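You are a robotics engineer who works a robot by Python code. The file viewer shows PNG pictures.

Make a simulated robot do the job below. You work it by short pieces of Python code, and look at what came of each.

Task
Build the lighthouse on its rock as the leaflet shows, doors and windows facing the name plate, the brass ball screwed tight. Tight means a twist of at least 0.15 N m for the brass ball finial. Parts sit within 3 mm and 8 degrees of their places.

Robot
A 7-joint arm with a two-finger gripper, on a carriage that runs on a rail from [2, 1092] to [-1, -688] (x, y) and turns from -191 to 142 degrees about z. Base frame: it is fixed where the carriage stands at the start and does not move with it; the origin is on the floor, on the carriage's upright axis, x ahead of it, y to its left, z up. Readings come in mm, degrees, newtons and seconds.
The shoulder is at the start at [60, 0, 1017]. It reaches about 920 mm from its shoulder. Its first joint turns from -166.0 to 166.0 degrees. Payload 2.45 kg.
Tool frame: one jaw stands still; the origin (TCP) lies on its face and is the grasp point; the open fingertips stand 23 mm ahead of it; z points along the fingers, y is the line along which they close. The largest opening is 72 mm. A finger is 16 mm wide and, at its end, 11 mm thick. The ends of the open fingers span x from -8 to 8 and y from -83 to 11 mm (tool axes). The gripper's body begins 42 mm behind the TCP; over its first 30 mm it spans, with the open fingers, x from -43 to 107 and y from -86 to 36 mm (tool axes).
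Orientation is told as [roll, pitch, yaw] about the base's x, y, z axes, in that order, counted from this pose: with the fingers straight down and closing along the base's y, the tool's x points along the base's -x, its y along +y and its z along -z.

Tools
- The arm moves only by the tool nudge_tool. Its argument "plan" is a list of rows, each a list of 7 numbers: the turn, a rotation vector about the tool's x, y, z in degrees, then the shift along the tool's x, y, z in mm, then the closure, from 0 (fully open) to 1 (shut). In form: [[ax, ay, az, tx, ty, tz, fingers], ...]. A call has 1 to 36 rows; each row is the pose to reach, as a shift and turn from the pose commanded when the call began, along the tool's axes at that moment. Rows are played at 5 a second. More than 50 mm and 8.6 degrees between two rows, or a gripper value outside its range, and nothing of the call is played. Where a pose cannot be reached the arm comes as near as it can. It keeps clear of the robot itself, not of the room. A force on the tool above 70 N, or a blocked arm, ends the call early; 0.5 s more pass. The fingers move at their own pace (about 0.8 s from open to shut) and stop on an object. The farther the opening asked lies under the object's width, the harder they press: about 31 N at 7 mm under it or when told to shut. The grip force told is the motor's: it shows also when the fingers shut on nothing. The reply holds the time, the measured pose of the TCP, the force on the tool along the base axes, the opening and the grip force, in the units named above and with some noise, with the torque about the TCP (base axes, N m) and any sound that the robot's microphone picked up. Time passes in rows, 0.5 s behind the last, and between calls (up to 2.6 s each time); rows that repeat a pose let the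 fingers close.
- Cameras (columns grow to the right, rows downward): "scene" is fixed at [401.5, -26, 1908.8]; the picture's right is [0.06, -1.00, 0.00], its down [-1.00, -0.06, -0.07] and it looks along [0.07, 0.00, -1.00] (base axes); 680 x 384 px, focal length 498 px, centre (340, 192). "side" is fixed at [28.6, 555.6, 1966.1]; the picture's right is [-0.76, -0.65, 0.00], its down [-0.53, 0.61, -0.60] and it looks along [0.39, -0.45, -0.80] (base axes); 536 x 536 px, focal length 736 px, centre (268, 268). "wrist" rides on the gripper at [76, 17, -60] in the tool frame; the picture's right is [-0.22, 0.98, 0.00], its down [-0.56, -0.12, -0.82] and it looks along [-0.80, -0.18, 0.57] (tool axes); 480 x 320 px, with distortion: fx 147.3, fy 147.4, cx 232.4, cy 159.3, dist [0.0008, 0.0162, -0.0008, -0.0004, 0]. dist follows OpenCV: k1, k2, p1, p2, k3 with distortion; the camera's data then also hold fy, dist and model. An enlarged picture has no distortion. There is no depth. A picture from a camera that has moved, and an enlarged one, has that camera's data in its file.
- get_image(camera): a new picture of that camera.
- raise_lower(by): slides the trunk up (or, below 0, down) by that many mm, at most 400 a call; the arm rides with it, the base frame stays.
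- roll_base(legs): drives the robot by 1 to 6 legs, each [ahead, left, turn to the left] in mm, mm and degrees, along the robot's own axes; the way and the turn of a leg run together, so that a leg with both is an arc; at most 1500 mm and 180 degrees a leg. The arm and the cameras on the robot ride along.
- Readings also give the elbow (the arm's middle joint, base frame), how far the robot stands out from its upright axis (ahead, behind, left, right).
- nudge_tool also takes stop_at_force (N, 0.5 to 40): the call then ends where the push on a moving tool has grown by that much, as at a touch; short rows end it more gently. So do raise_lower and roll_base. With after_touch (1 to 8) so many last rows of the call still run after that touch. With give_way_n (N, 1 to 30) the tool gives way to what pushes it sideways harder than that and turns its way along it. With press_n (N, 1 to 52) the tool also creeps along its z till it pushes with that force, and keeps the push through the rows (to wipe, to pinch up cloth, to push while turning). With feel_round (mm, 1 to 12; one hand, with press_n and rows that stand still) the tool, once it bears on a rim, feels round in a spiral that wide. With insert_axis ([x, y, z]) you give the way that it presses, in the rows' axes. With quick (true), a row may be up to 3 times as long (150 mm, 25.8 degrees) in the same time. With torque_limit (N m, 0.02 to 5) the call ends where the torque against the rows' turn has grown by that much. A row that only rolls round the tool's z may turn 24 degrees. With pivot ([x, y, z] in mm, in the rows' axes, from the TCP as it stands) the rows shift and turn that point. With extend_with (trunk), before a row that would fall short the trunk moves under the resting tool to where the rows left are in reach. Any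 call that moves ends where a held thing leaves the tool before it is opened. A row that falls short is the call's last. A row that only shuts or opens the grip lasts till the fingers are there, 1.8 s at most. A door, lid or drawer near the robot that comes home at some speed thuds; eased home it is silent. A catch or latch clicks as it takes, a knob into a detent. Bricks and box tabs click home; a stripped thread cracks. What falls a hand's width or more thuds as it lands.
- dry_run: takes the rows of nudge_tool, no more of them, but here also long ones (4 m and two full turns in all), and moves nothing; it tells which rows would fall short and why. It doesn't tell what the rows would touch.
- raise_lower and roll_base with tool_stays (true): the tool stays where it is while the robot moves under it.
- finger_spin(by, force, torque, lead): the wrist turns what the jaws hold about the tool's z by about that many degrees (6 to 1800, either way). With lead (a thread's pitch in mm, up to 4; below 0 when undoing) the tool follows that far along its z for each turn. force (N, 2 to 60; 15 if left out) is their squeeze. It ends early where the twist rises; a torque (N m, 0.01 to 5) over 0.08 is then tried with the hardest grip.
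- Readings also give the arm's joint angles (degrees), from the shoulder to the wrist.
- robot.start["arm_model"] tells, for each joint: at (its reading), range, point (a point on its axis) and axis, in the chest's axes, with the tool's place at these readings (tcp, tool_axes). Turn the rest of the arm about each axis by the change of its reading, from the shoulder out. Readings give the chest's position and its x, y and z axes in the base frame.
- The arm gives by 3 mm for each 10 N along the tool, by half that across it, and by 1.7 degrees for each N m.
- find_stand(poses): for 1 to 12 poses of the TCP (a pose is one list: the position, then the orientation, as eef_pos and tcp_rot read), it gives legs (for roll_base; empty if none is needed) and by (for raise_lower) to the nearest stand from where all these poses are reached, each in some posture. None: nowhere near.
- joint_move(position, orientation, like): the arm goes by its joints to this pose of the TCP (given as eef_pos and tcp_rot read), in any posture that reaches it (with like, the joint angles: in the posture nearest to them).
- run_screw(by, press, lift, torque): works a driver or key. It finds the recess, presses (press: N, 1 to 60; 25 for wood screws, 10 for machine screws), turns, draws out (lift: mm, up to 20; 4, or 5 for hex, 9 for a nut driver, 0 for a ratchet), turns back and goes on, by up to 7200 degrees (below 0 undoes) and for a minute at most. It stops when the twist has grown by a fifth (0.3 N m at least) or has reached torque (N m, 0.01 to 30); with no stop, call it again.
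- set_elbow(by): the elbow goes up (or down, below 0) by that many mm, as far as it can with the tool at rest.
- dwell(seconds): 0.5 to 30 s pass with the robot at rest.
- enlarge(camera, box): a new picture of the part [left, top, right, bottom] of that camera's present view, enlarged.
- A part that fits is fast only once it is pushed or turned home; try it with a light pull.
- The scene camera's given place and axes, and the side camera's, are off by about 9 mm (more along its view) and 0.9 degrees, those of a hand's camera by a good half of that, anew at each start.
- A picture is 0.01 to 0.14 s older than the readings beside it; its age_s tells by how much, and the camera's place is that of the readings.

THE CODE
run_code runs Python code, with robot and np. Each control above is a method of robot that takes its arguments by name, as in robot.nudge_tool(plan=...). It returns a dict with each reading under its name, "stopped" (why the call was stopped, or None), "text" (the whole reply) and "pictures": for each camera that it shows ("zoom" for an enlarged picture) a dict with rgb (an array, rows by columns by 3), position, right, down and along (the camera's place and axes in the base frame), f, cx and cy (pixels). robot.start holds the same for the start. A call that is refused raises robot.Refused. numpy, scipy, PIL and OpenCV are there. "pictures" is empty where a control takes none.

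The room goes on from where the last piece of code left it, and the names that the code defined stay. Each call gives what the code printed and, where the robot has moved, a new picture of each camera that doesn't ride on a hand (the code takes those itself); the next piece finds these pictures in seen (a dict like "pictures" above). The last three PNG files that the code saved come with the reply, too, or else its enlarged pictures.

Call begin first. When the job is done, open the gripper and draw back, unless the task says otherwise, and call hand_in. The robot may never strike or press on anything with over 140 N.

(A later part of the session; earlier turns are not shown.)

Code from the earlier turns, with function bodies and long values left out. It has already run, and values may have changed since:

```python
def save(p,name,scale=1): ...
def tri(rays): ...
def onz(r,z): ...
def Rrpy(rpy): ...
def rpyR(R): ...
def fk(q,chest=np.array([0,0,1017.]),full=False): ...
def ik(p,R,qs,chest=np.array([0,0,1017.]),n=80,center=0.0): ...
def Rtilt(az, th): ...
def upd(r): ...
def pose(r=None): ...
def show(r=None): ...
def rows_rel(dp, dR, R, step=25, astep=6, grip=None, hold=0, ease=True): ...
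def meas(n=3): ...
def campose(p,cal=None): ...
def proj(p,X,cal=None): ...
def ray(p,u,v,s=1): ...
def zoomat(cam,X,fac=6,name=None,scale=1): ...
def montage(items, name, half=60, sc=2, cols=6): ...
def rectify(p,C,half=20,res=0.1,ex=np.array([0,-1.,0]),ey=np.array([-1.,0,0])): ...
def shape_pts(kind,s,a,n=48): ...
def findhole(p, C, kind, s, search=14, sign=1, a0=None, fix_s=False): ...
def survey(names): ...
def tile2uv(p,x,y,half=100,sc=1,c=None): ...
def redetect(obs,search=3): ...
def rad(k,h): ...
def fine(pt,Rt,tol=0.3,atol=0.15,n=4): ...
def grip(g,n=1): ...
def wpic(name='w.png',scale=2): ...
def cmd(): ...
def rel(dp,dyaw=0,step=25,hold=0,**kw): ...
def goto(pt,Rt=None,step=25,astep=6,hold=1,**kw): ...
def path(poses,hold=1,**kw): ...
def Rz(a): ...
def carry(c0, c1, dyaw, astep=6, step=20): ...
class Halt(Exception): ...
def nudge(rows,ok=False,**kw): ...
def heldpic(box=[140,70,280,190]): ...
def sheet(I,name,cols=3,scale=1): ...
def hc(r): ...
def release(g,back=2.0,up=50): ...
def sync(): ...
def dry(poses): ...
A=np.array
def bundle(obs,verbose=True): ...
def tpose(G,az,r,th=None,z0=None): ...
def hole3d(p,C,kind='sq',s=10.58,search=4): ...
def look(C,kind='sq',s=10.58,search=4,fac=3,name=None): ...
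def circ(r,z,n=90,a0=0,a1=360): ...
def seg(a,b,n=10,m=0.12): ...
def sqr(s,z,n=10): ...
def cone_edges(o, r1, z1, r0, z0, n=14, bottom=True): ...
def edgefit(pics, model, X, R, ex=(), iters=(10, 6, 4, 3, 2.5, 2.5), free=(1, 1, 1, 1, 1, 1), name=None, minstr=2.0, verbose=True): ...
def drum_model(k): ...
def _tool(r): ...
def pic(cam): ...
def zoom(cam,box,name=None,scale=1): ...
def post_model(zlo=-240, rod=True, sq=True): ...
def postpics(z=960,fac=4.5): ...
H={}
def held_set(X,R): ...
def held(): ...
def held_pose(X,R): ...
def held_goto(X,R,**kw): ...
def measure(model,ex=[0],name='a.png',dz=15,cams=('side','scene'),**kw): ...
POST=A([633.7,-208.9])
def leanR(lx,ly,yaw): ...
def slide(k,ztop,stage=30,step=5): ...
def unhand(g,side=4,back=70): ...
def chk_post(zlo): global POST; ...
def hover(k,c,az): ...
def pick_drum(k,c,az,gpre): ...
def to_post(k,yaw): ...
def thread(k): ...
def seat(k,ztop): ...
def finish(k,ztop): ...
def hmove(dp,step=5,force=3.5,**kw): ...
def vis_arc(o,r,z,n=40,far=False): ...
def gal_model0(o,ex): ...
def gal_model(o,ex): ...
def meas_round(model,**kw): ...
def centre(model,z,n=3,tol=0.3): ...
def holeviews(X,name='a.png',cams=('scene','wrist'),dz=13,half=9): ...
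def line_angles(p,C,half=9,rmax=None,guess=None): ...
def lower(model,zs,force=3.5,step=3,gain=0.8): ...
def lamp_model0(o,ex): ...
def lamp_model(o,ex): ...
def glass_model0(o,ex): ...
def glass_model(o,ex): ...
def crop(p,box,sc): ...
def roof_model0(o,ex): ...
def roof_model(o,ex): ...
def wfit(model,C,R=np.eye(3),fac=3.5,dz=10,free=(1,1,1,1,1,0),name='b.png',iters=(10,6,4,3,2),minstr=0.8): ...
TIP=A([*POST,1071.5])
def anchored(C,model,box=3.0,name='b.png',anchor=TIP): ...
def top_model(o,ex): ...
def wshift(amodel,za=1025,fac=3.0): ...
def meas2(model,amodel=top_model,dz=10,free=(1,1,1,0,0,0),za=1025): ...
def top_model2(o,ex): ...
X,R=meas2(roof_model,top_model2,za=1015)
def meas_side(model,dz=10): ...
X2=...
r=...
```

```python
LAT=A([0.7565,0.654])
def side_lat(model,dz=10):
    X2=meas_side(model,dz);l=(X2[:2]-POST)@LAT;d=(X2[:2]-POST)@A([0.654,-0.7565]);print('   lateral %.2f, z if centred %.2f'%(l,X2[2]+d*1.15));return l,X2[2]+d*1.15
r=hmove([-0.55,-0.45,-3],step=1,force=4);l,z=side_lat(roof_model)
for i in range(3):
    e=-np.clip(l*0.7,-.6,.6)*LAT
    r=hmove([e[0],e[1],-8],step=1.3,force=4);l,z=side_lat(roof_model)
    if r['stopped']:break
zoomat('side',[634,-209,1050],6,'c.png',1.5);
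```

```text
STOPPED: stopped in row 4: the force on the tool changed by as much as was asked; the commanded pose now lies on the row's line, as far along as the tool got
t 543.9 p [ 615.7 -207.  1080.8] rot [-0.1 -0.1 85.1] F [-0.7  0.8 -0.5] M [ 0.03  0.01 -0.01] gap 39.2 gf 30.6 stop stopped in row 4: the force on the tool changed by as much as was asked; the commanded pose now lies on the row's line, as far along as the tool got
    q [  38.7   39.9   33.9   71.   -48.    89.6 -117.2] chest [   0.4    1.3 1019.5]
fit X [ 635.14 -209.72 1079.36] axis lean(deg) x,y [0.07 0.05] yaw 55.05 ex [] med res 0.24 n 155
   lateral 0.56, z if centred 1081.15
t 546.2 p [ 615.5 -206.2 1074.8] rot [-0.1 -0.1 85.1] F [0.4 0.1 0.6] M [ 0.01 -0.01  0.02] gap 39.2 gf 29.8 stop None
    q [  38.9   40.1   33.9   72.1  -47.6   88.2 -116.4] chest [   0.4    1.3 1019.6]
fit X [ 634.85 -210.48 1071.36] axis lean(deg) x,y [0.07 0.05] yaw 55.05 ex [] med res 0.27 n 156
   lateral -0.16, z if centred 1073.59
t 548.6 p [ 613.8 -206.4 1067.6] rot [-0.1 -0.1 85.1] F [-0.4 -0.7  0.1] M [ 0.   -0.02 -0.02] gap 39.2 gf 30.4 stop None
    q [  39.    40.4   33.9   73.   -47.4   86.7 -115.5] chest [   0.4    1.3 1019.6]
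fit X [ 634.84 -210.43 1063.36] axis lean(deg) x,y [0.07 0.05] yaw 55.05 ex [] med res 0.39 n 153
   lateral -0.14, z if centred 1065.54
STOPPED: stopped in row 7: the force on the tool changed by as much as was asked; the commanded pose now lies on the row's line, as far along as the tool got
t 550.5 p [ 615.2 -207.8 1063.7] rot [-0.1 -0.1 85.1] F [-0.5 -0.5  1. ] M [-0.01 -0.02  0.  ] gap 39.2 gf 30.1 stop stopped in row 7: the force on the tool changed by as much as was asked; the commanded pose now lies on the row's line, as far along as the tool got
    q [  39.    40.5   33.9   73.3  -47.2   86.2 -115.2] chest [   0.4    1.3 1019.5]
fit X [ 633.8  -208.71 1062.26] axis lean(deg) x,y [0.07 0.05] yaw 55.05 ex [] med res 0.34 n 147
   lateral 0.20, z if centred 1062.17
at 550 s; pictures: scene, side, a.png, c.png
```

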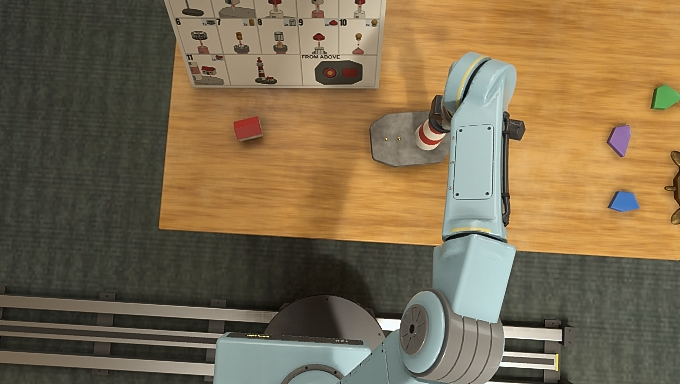

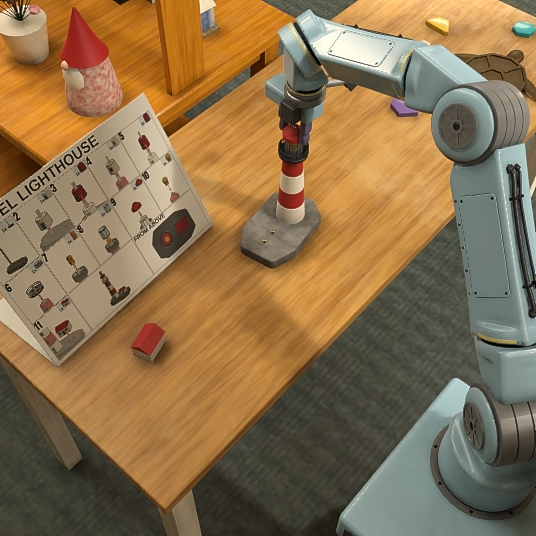

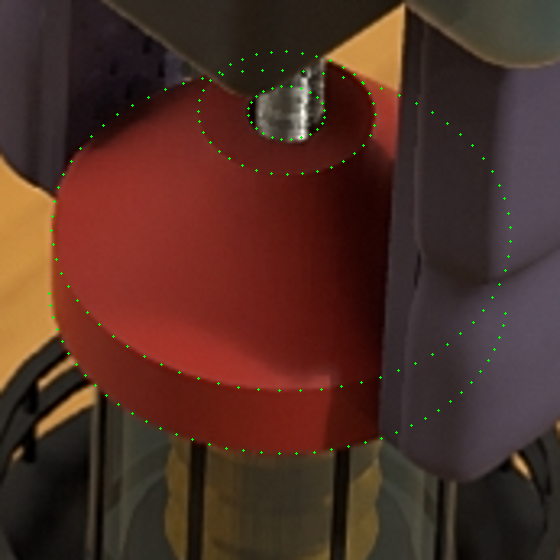

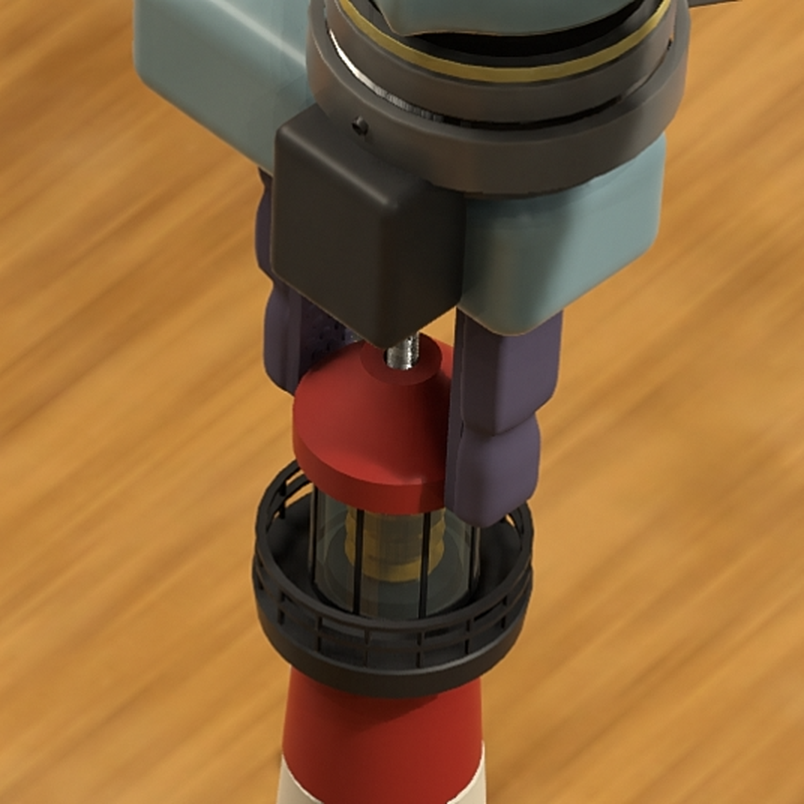

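```python
grip(0.3,2);p,R=cmd();rel(R[:,1]*3,hold=1);rel([0,0,60],step=10,stop_at_force=6)
goto([560,-400,1130],Rrpy([0,0,40]));show()
goto([560,-420,950],Rrpy([0,0,20]));show()
Xt,Rt_,_=edgefit([zoomat(c,[*POST,1050]) for c in('side','scene')],roof_model,[*POST,1062.3],np.eye(3),free=(1,1,1,1,1,0),minstr=0.8,name='a.png')
B0=A([713.1,-313.4,818.])
bs=[zoomat(c,B0) for c in('side','scene')]
pic('wrist');bw=zoomat('wrist',B0,6,'b.png',2)
montage([(p,proj(p,B0),p['cam']) for p in bs],'c.png',half=70,sc=4)
```

```text
t 557.2 p [ 559.7 -400.9 1129.2] rot [ 0.3 -0.2 40.1] F [0.6 0.4 0.2] M [0.01 0.01 0.01] gap 50.1 gf 0.0 stop None
    q [  45.9   46.3   19.1   45.6  -48.6  109.3 -107.8] chest [   0.4    1.3 1019.6]
t 559.6 p [ 559.4 -420.1  948.9] rot [ 0.2 -0.1 19.9] F [-0.8  0.2 -0.5] M [ 0.    0.   -0.01] gap 50.1 gf 0.0 stop None
    q [ 49.1  53.6  19.3  63.8 -38.7  77.  -71.6] chest [  -0.6   -0.2 1020. ]
fit X [ 633.96 -208.48 1062.69] axis lean(deg) x,y [0.18 0.15] yaw -0.00 ex [] med res 0.23 n 331
at 560 s; pictures: scene, side, a.png, b.png, c.png
```

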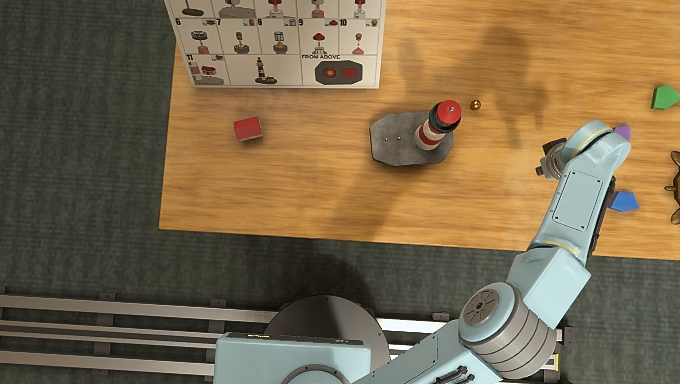

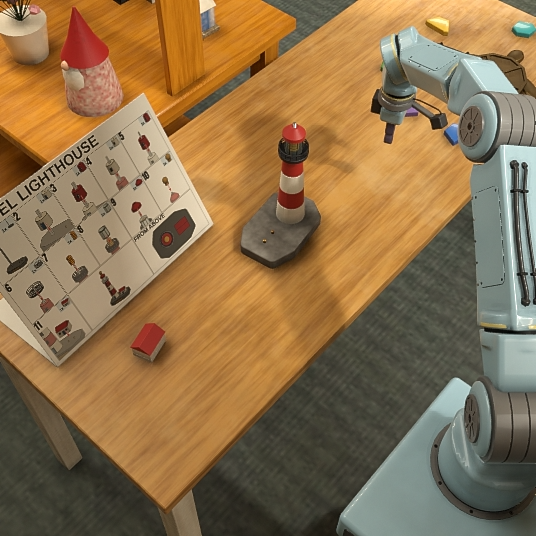

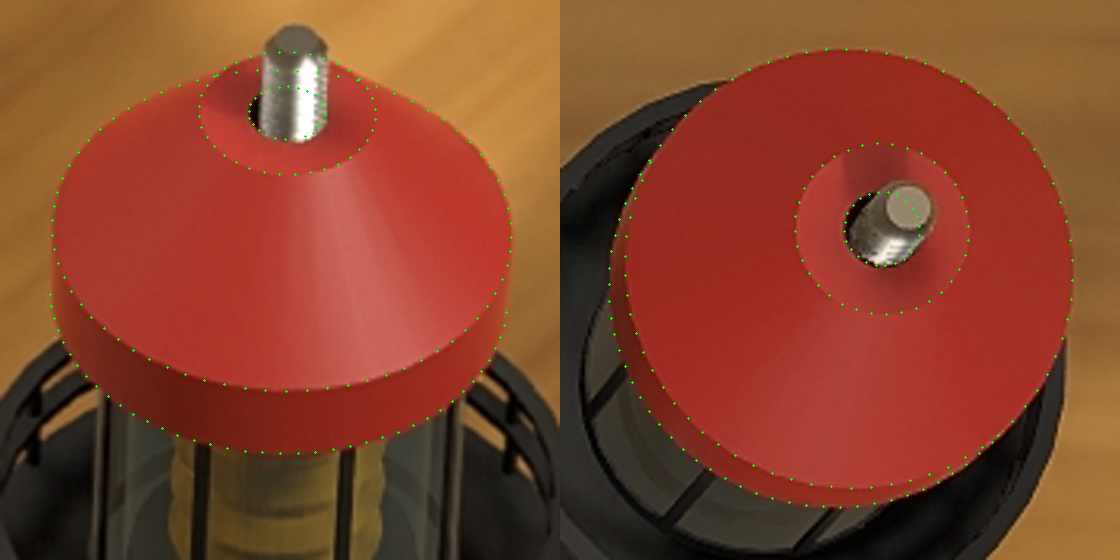

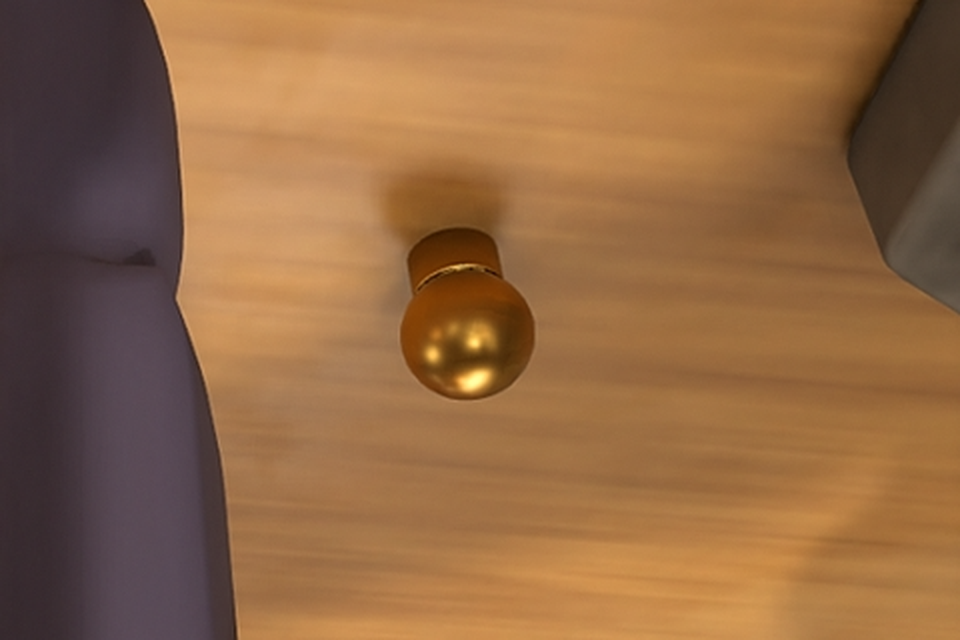

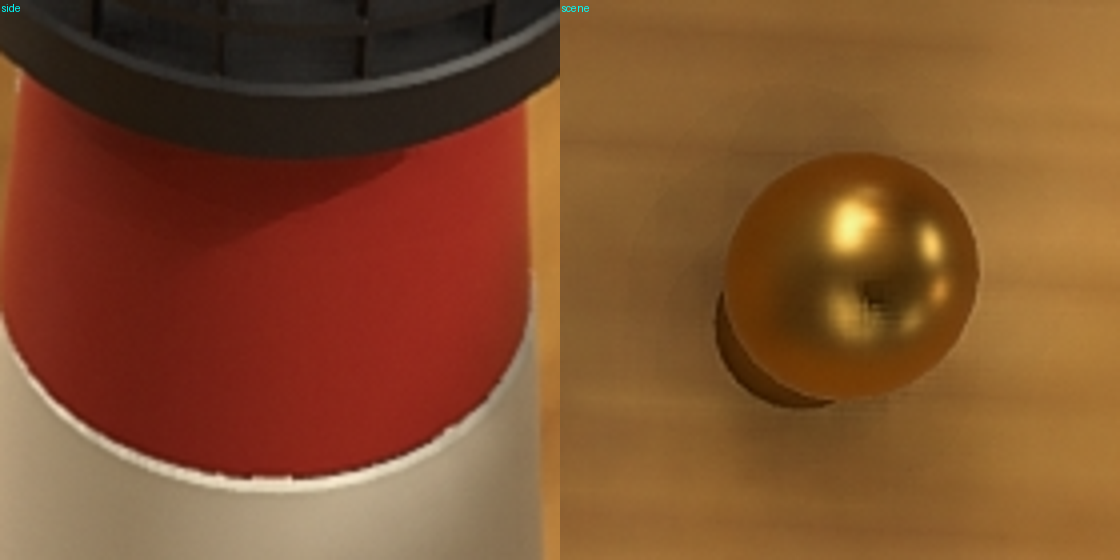

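```python
def sphere(o,r,n=60):
    d=np.linalg.norm(o);u=o/d;a=np.cross(u,[0,0,1.]);a/=np.linalg.norm(a);b=np.cross(u,a);t=np.arange(n)*2*np.pi/n
    rr=r*np.sqrt(1-(r/d)**2);return u*r*r/d+rr*(np.cos(t)[:,None]*a+np.sin(t)[:,None]*b),-np.sin(t)[:,None]*a+np.cos(t)[:,None]*b
def ball_model0(o,ex):
    r,rc,h=A([11,7.8,19])+ex;ph=np.degrees(np.arctan2(o[1],o[0]))
    return [sphere(o,r),circ(rc,-h,30,ph-75,ph+75)]
Xb,_,exb=edgefit([bs[1],bw],ball_model0,[712.5,-312.7,821],np.eye(3),ex=[0,0,0],iters=(12,8,6,4,3,2),free=(1,1,1,0,0,0),name='a.png',minstr=0.8)
print(A([11,7.8,19])+exb,Xb[2]-(19+exb[2]))
for psi in [20,45,65]:
    Rg=Rrpy([0,0,psi]);pg=A([Xb[0],Xb[1],838.])+Rg[:,1]*12
    print(psi,np.linalg.norm(pg+[0,0,181.6]-[60,0,1019.5]));dry([(pg+[0,0,60],Rg),(pg,Rg)])
```

```text
fit X [ 713.41 -313.92  818.71] axis lean(deg) x,y [0. 0.] yaw 0.00 ex [ 0.22  0.78 -3.2 ] med res 0.37 n 159
[11.22  8.58 15.8 ] 802.9008951627077
20 716.3682006063391
every row is in reach
45 713.5898692046861
every row is in reach
65 712.9025274000193
every row is in reach
at 560 s; pictures: scene, side, a.png
```

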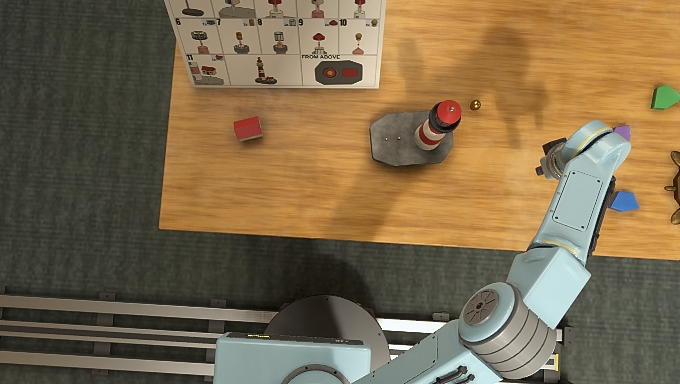

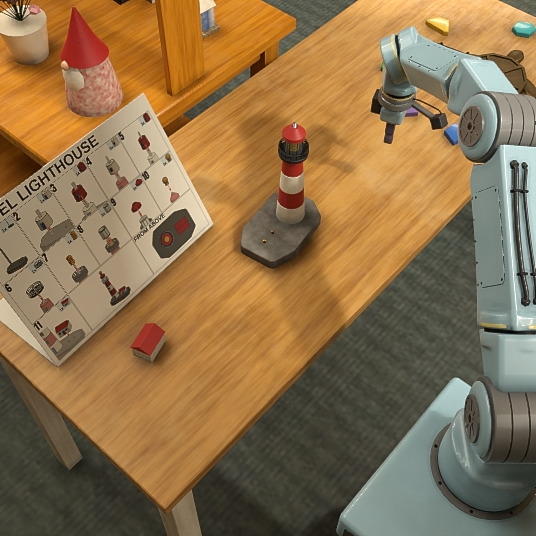

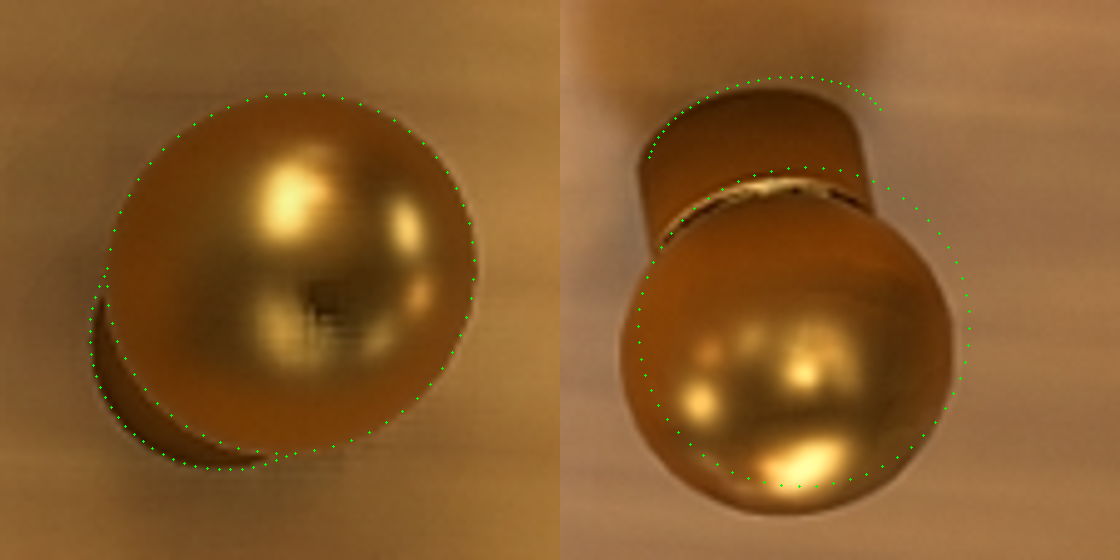

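```python
Xw,_,exb=edgefit([bw],lambda o,ex:ball_model0(o,A([0.1,ex[0],ex[1]])),[712.8,-312.5,819.5],np.eye(3),ex=[0,-1],iters=(14,10,6,4,3,2),free=(1,1,1,0,0,0),name='a.png',minstr=0.8)
print(7.8+exb[0],19+exb[1])
goto([540,-420,950])
r=upd(robot.roll_base(legs=[[0,-400,0]],tool_stays=True));print(r['text']);sync()
```

```text
fit X [ 709.73 -317.37  824.25] axis lean(deg) x,y [0. 0.] yaw 0.00 ex [-0.13 -1.44] med res 0.17 n 95
7.6659898584380946 17.55664806566569
time: 568.8
eef_pos: [540.1, -419.8, 949.9]
tcp_rot: [0.1, 0.1, 20.1]
ft_force: [0.3, 0.3, -0.1]
moment: [-0.03, 0.0, 0.0]
finger_gap: 50.1
grasp_force: 0.1
joint angles: [19.9, 32.5, 23.9, 108.3, -31.7, 50.1, -18.7]
elbow: [295.7, -472.7, 1343.9]
trunk travel left (down, up): [-503.0, 87.0]
robot x, y, heading: [-2.4, -404.5, 0.2]
stands out: [599.0, 228.0, 1705.0, 496.0]
chest position: [0.3, -401.2, 1020.3]
chest axes: [[1.0, 0.0022, 0.0], [-0.0022, 1.0, -0.0001], [0.0, 0.0001, 1.0]]
at 569 s; pictures: scene, side, a.png
```

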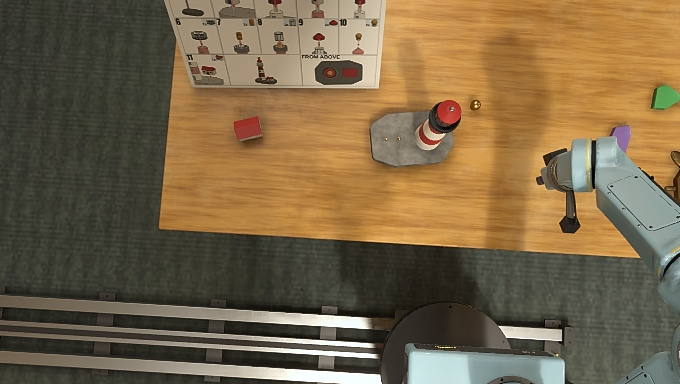

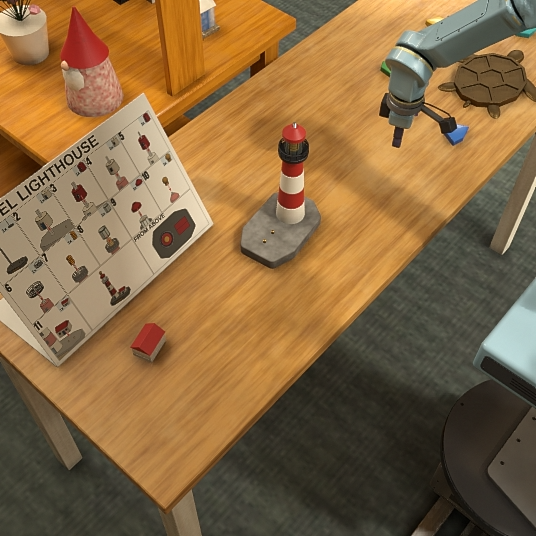

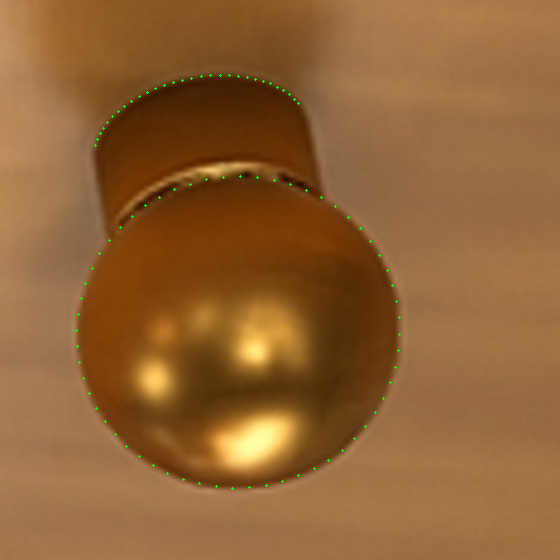

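```python
BR,BC,BH=11.2,7.85,17.9
def ball_model(o,ex): return ball_model0(o,A([BR-11,BC-7.8,BH-19]))
Xb=onz(ray(bs[1],*proj(bs[1],A([713.41,-313.92,818.71]))),819.9);print(Xb)
Rg=Rrpy([0,0,35]);pg=A([Xb[0],Xb[1],832.])+Rg[:,1]*(BR+1.8)
grip(0.5)
goto([700,-380,920],Rg);show()
goto(pg+[0,0,60],Rg,step=12,stop_at_force=6);show()
goto(pg+[0,0,28],Rg,step=8,stop_at_force=5);show()
wfit(ball_model,Xb,fac=5,dz=5,free=(1,1,0,0,0,0),iters=(20,12,6,4,3,2));
zoomat('scene',[680,-270,950],3,'a.png',1.4);zoomat('side',[680,-270,950],3,'c.png',1.4);
```

```text
[ 713.07 -313.61  819.9 ]
t 571.7 p [ 700.5 -381.3  920.8] rot [ 0.1  0.  35. ] F [ 0.3 -0.3 -0.6] M [ 0.    0.01 -0.02] gap 36.2 gf 0.1 stop None
    q [  9.6  54.2  22.8  68.9 -40.9  71.6 -40. ] chest [   0.1 -401.3 1020.3]
t 575.4 p [ 706.3 -303.8  891.5] rot [ 0.1 -0.1 35. ] F [ 0.6 -0.4 -0.4] M [0.02 0.02 0.01] gap 36.2 gf 0.0 stop None
    q [  1.8  58.1  21.7  65.5 -40.7  70.7 -33.4] chest [   0.3 -401.2 1020.3]
t 577.5 p [ 706.6 -302.   858.1] rot [ 0.1 -0.1 35. ] F [-0.4 -0.3 -0.5] M [ 0.01 -0.04  0.02] gap 36.2 gf 0.0 stop None
    q [  1.6  60.6  21.2  66.3 -40.3  66.7 -31.4] chest [   0.2 -401.3 1020.3]
fit X [ 714.52 -314.86  819.9 ] axis lean(deg) x,y [0. 0.] yaw 0.00 ex [] med res 0.47 n 78
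   in tool [ -0.66 -14.7   38.68] axis in tool (deg) [-0.1  0.1]
at 578 s; pictures: scene, side, b.png, a.png, c.png
```

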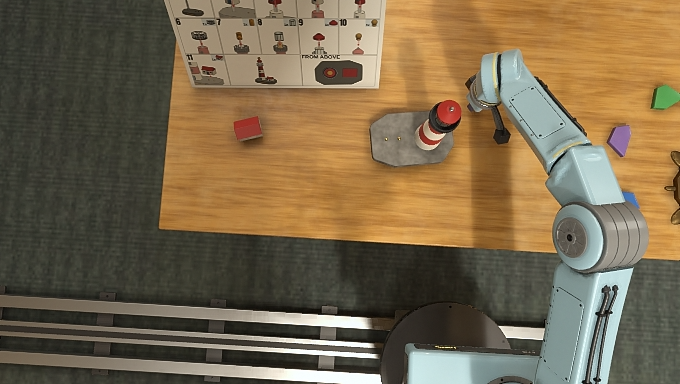

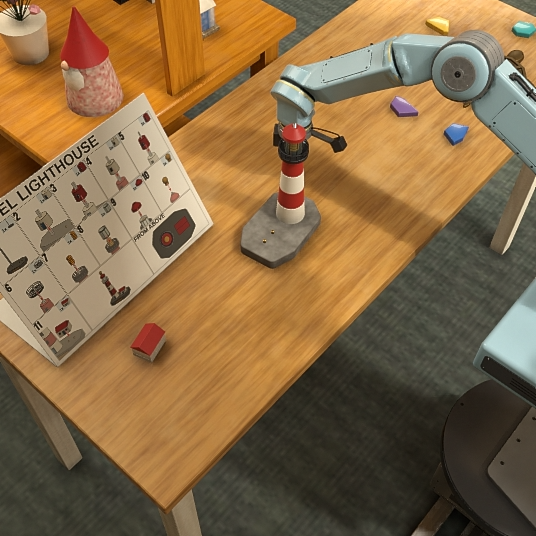

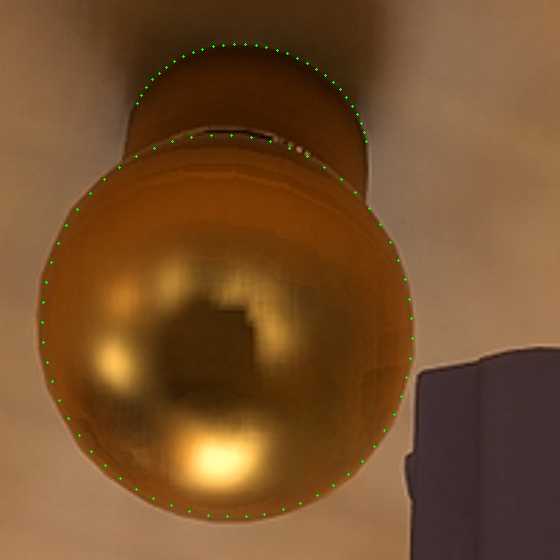

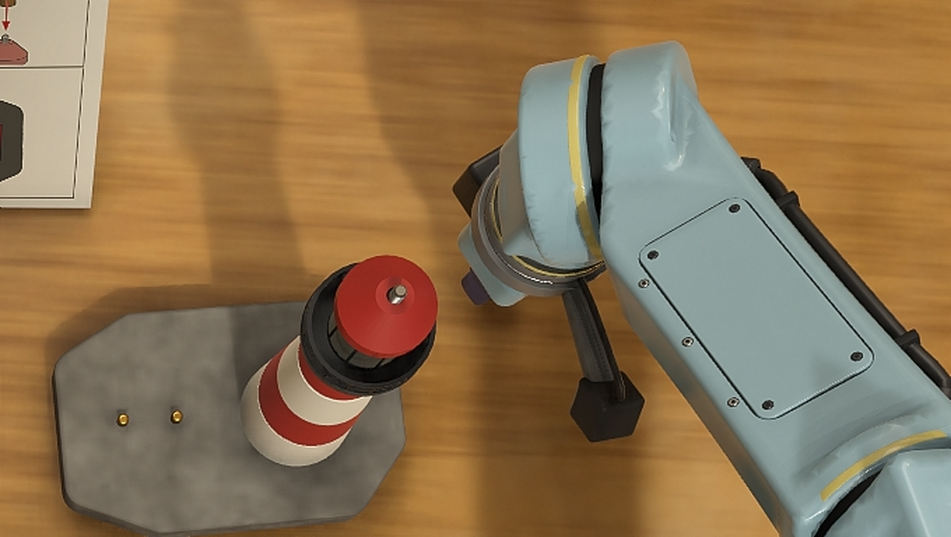

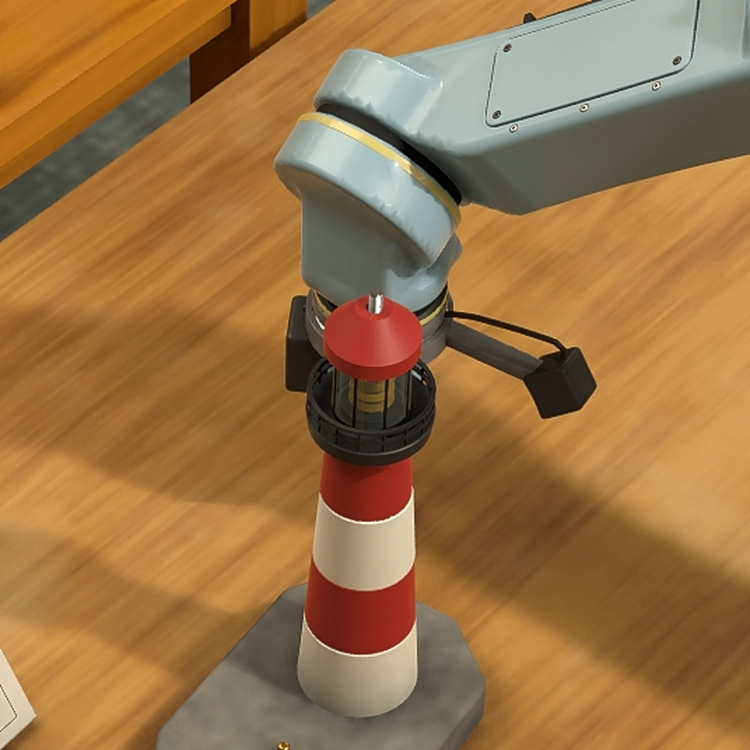

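```python
goto(pg+[0,0,1],Rg,step=5,stop_at_force=4);show()
def ballfit(C,free=(1,1,1,0,0,0)):
    X_,R_,gw=wfit(ball_model,C,fac=5,dz=5,free=free,iters=(20,12,6,4,3,2));pt,Rt=gw['tool'];return Rt.T@(X_-pt),X_,R_,gw
t,X_,R_,gw=ballfit(Xb+[1,-1,1])
Rc=cmd()[1]
rel(Rc@A([np.clip(t[0]-0.5,-2,2),np.clip(t[1]+BR+0.6,-2.5,1),0]),step=1,hold=2,k=0);show()
t,X_,R_,gw=ballfit(X_)
```

```text
t 579.6 p [ 704.4 -303.4  832.8] rot [ 0.1 -0.1 35. ] F [ 0.   0.8 -0.2] M [-0.01 -0.02 -0.03] gap 36.2 gf 0.0 stop None
    q [  2.   63.   21.9  66.7 -41.3  64.1 -29.4] chest [   0.6 -401.4 1020.8]
fit X [ 713.09 -314.14  819.62] axis lean(deg) x,y [0. 0.] yaw 0.00 ex [] med res 0.35 n 89
   in tool [ -0.24 -14.05  11.66] axis in tool (deg) [-0.1  0.1]
t 581.0 p [ 707.8 -304.8  833.1] rot [ 0.1 -0.1 35. ] F [ 0.2 -0.2 -0.1] M [ 0.   -0.05  0.  ] gap 36.2 gf 0.0 stop None
    q [  2.1  63.2  21.9  66.1 -41.3  64.4 -29.9] chest [   0.6 -401.4 1020.8]
fit X [ 714.41 -315.46  819.75] axis lean(deg) x,y [0. 0.] yaw 0.00 ex [] med res 0.36 n 83
   in tool [  0.29 -11.88  11.34] axis in tool (deg) [-0.1  0.1]
at 581 s; pictures: scene, side, b.png
```

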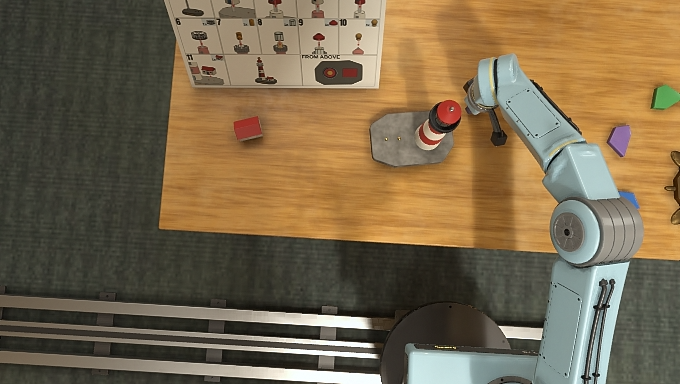

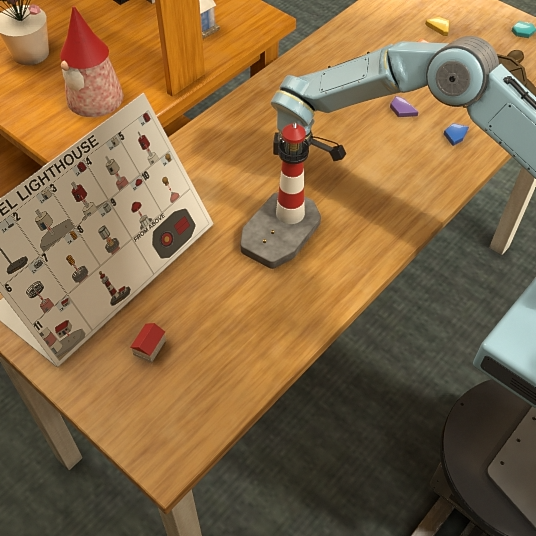

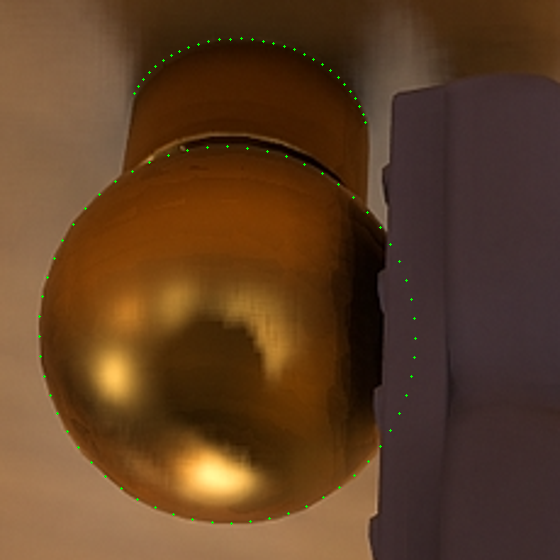

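```python
def ball_model(o,ex):
    ph=np.degrees(np.arctan2(o[1],o[0]))
    return [sphere(o,BR),circ(BC,-BH,40,ph-78,ph+78)]+cone_edges(o,BC,-12.5,BC,-BH+0.5,n=8,bottom=False)
t0,X0_,R0b,gw0=ballfit(X_,free=(1,1,1,1,1,0))
grip(0.645);nudge([[0,0,0,0,0,0,g] for g in (0.69,0.74,0.85,1.0,1.0)]);show()
t1,X1_,R1b,gw1=ballfit(X0_,free=(1,1,1,1,1,0))
rel([0,0,6],step=3,hold=1);upd(robot.dwell(seconds=2));show()
t2,X2_,R2b,gw2=ballfit(X1_+[0,0,6],free=(1,1,1,1,1,0))
sheet([gw0,gw1,gw2],'a.png')
```

```text
fit X [ 713.85 -315.55  820.14] axis lean(deg) x,y [-1.41 -0.59] yaw -0.00 ex [] med res 0.21 n 112
   in tool [  0.81 -11.63  10.94] axis in tool (deg) [1.4  0.42]
t 583.2 p [ 708.  -304.5  833.3] rot [ 0.   0.1 35. ] F [0.4 0.  0.3] M [ 0.04 -0.02  0.  ] gap 20.9 gf 28.6 stop None
    q [  2.   63.2  21.7  66.1 -41.4  64.4 -29.8] chest [   0.6 -401.4 1020.8]
fit X [ 712.48 -314.47  821.71] axis lean(deg) x,y [-4.03 -0.91] yaw -0.02 ex [] med res 0.39 n 108
   in tool [  1.87 -10.13   9.76] axis in tool (deg) [3.93 1.57]
t 585.9 p [ 707.7 -305.4  837.7] rot [-0.1  0.1 34.9] F [ 0.2  1.  -0.2] M [ 0.02  0.01 -0.01] gap 20.9 gf 28.3 stop None
    q [  2.   62.6  21.7  66.1 -41.4  65.  -30.1] chest [   0.6 -401.4 1020.8]
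fit X [ 711.07 -313.45  826.19] axis lean(deg) x,y [-2.83 -0.48] yaw 0.03 ex [] med res 0.36 n 112
   in tool [  1.77 -10.13  10.23] axis in tool (deg) [2.7  1.13]
at 586 s; pictures: scene, side, b.png, a.png
```

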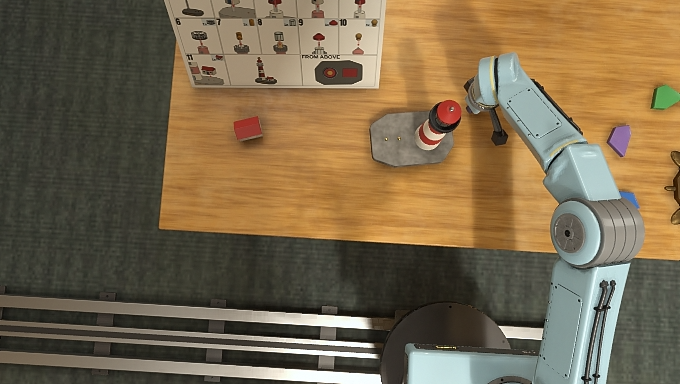

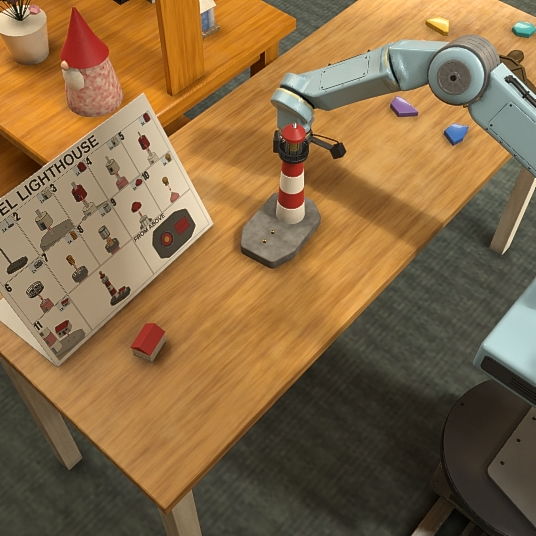

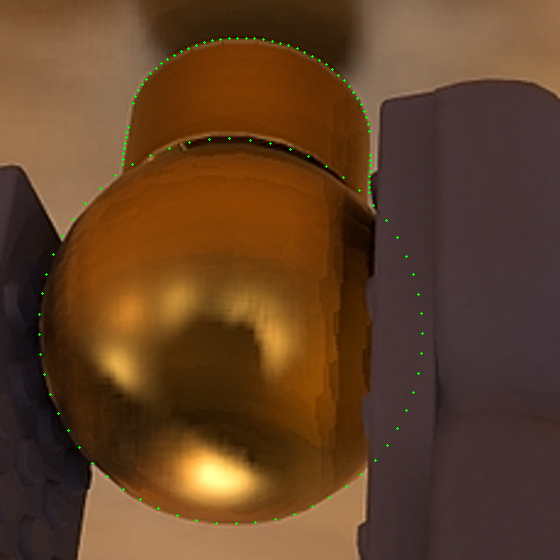

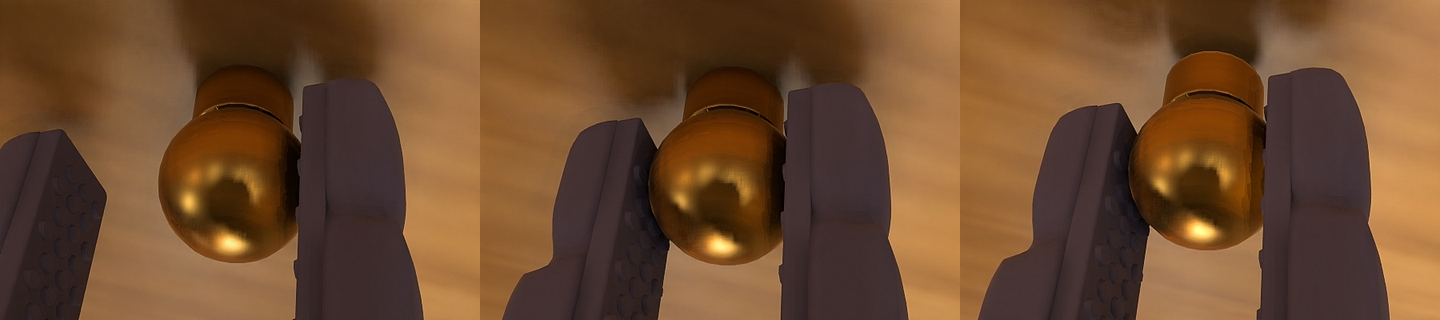

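```python
pc,Rc=cmd();H['p']=A([0.3,-10.4,11.3]);H['R']=Rc.T@Rz(0)
held_goto([660,-370,832],Rz(0),step=12);show()
held_goto([620,-360,1115],Rz(0),step=15);show()
held_goto([*POST,1112],Rz(3),step=10,astep=3);show()
X,R=held();zoomat('side',X-[0,0,15],6,'a.png',1.7);wpic('c.png');print(X)
```

```text
t 588.1 p [ 654.2 -360.8  843.6] rot [-0.1  0.1 34.9] F [0.6 0.  0.3] M [-0.02  0.   -0.01] gap 20.9 gf 28.1 stop None
    q [  9.1  54.8  22.   84.  -39.5  53.8 -27. ] chest [   0.5 -401.4 1020.8]
t 592.9 p [ 613.9 -352.  1127.1] rot [-0.1  0.1 35.1] F [ 0.4  0.5 -0.1] M [-0.01 -0.03 -0.02] gap 20.9 gf 28.8 stop None
    q [ 10.5  31.4  26.   75.2 -40.8  91.2 -46.5] chest [   0.6 -401.4 1020.3]
t 596.9 p [ 629.1 -199.9 1123.4] rot [-0.4 -0.1 38. ] F [-0.2 -0.3  0. ] M [0.03 0.   0.03] gap 20.9 gf 28.7 stop None
    q [ -6.2  39.3  27.   62.1 -47.3  98.4 -37.8] chest [   0.7 -401.4 1020.4]
[ 634.52 -208.61 1112.09]
at 597 s; pictures: scene, side, a.png, c.png
```

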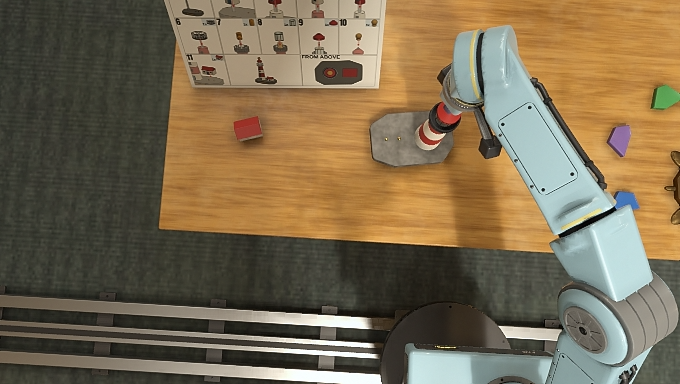

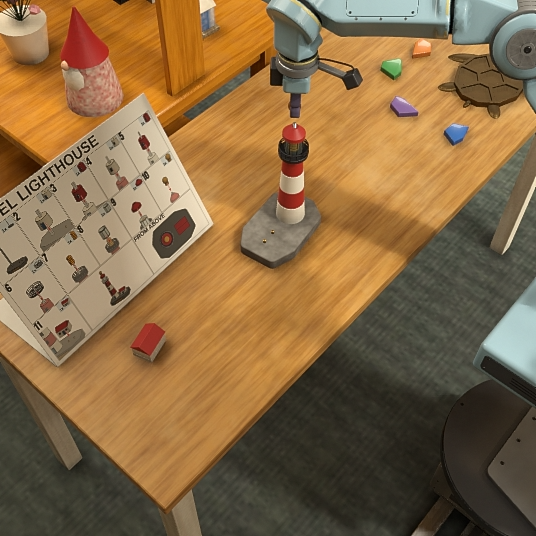

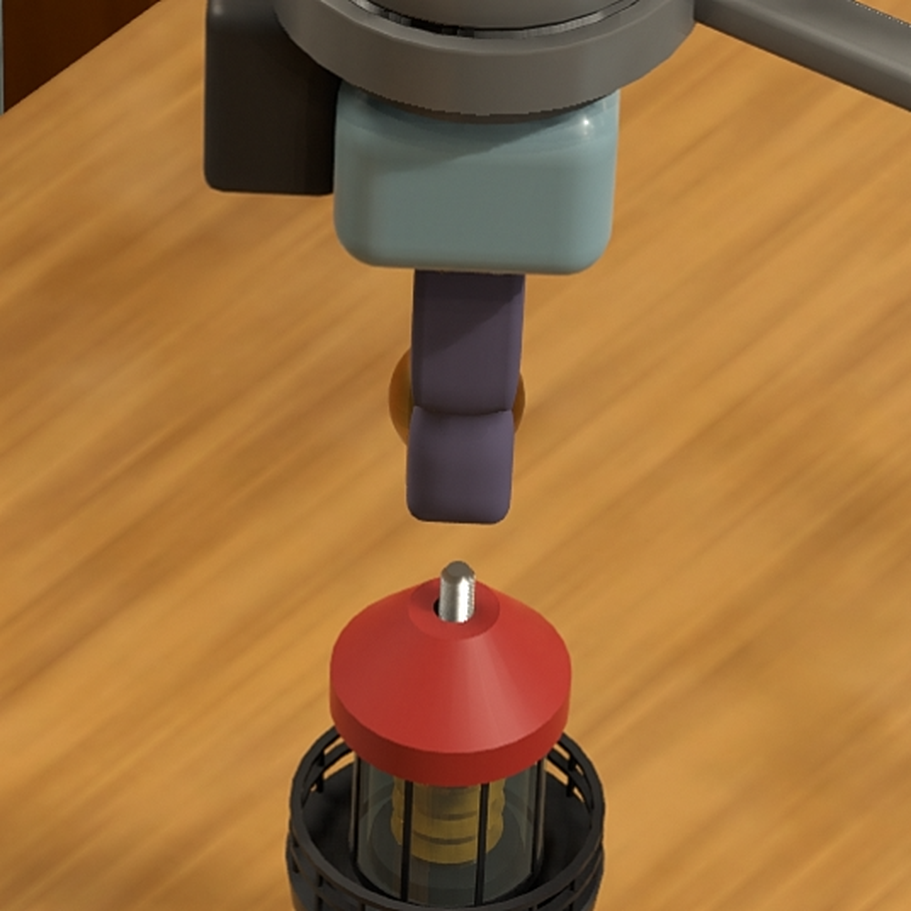

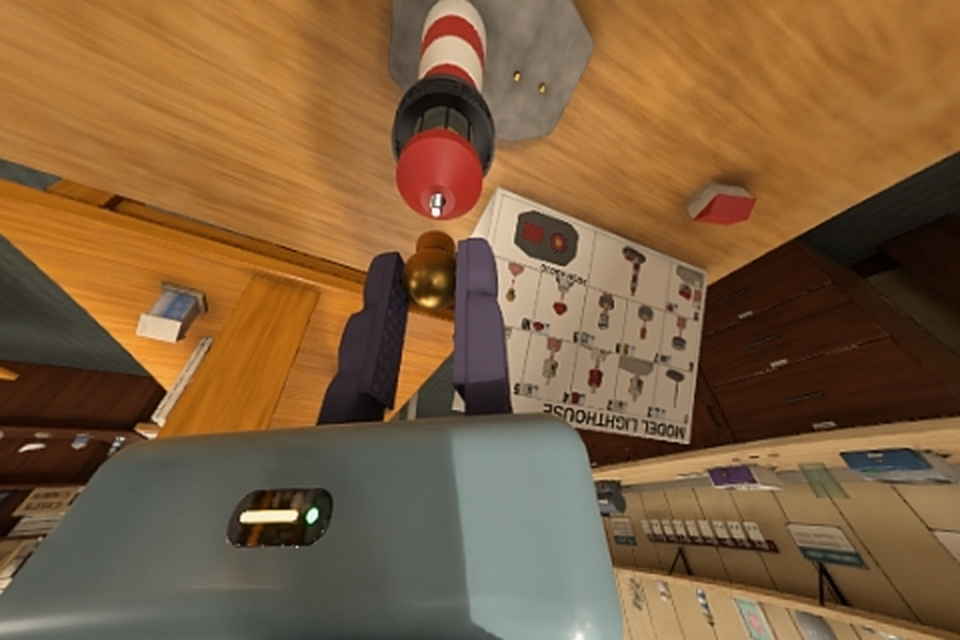

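```python
ROOF=A([633.96,-208.48,1062.7])
def anchor3(o,ex):
    d=ROOF-TIP;L=[(P+d,T) for P,T in [circ(7.98,0,30),circ(20.9,-14.17,60),vis_arc(o,20.9,-21.93,40)]]
    return L+[circ(1.9,0,12)]+cone_edges(o,3.0,-2,3.0,-8,n=8,bottom=False)+[vis_arc(o,27.44,-75,40)]
def ball_side(o,ex):
    P,T=sphere(o,BR,120);u=o/np.linalg.norm(o);a=np.cross(u,[0,0,1.]);a/=np.linalg.norm(a);m=np.abs(P@a)>9.3;return [(P[m],T[m])]
def ball_offsets():
    X,R=held();sh,pos=wshift(anchor3,1045,3.2)
    w=zoomat('wrist',X-[0,0,8],4.5);w['position']=A(pos)+sh;s=zoomat('side',X)
    Xw,_,_=edgefit([w],ball_model,X,np.eye(3),free=(1,1,1,0,0,0),iters=(16,10,6,4,3,2),minstr=0.8,name='a.png')
    Xs,_,_=edgefit([s],ball_side,X,np.eye(3),free=(1,1,0,0,0,0),iters=(10,6,4,3,2),minstr=0.8,name='c.png')
    rows=[];rhs=[]
    for p,Xe in((w,Xw),(s,Xs)):
        d=(Xe-campose(p)[0])[:2];n=A([-d[1],d[0]])/np.linalg.norm(d);rows.append(n);rhs.append(n@Xe[:2])
    xy=np.linalg.solve(A(rows),A(rhs));o=campose(w)[0];z=o[2]+(Xw[2]-o[2])*np.linalg.norm(xy-o[:2])/np.linalg.norm(Xw[:2]-o[:2])
    Xn=A([*xy,z]);print('ball',Xn,'off',xy-POST,'expected',X);held_set(Xn,np.eye(3));return Xn
X=ball_offsets()
e=POST-X[:2];hmove([e[0],e[1],1096-X[2]],step=3);X=ball_offsets()
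```

```text
fit X [ 634.45 -209.59 1071.79] axis lean(deg) x,y [0. 0.] yaw 0.00 ex [] med res 0.22 n 184
   wrist shift [-0.75  0.69 -0.29]
fit X [ 633.75 -207.21 1110.88] axis lean(deg) x,y [0. 0.] yaw 0.00 ex [] med res 0.23 n 102
fit X [ 633.12 -205.33 1112.09] axis lean(deg) x,y [0. 0.] yaw 0.00 ex [] med res 0.26 n 46
ball [ 634.44 -207.01 1110.24] off [0.74 1.89] expected [ 634.52 -208.61 1112.09]
t 599.0 p [ 625.4 -202.3 1108.5] rot [-0.3 -0.1 38. ] F [ 0.8  0.6 -1.2] M [0.01 0.02 0.03] gap 20.9 gf 28.6 stop None
    q [ -5.5  39.3  27.2  64.9 -46.1  95.1 -36. ] chest [   0.7 -401.4 1020.4]
fit X [ 633.9  -208.76 1070.25] axis lean(deg) x,y [0. 0.] yaw 0.00 ex [] med res 0.27 n 170
   wrist shift [-0.2  -0.14  1.25]
fit X [ 633.1  -208.9  1096.35] axis lean(deg) x,y [0. 0.] yaw 0.00 ex [] med res 0.36 n 102
fit X [ 633.22 -208.57 1096.  ] axis lean(deg) x,y [0. 0.] yaw 0.00 ex [] med res 0.30 n 45
ball [ 633.41 -208.81 1096.06] off [-0.29  0.09] expected [ 633.7 -208.9 1096. ]
at 599 s; pictures: scene, side, b.png, a.png, c.png
```

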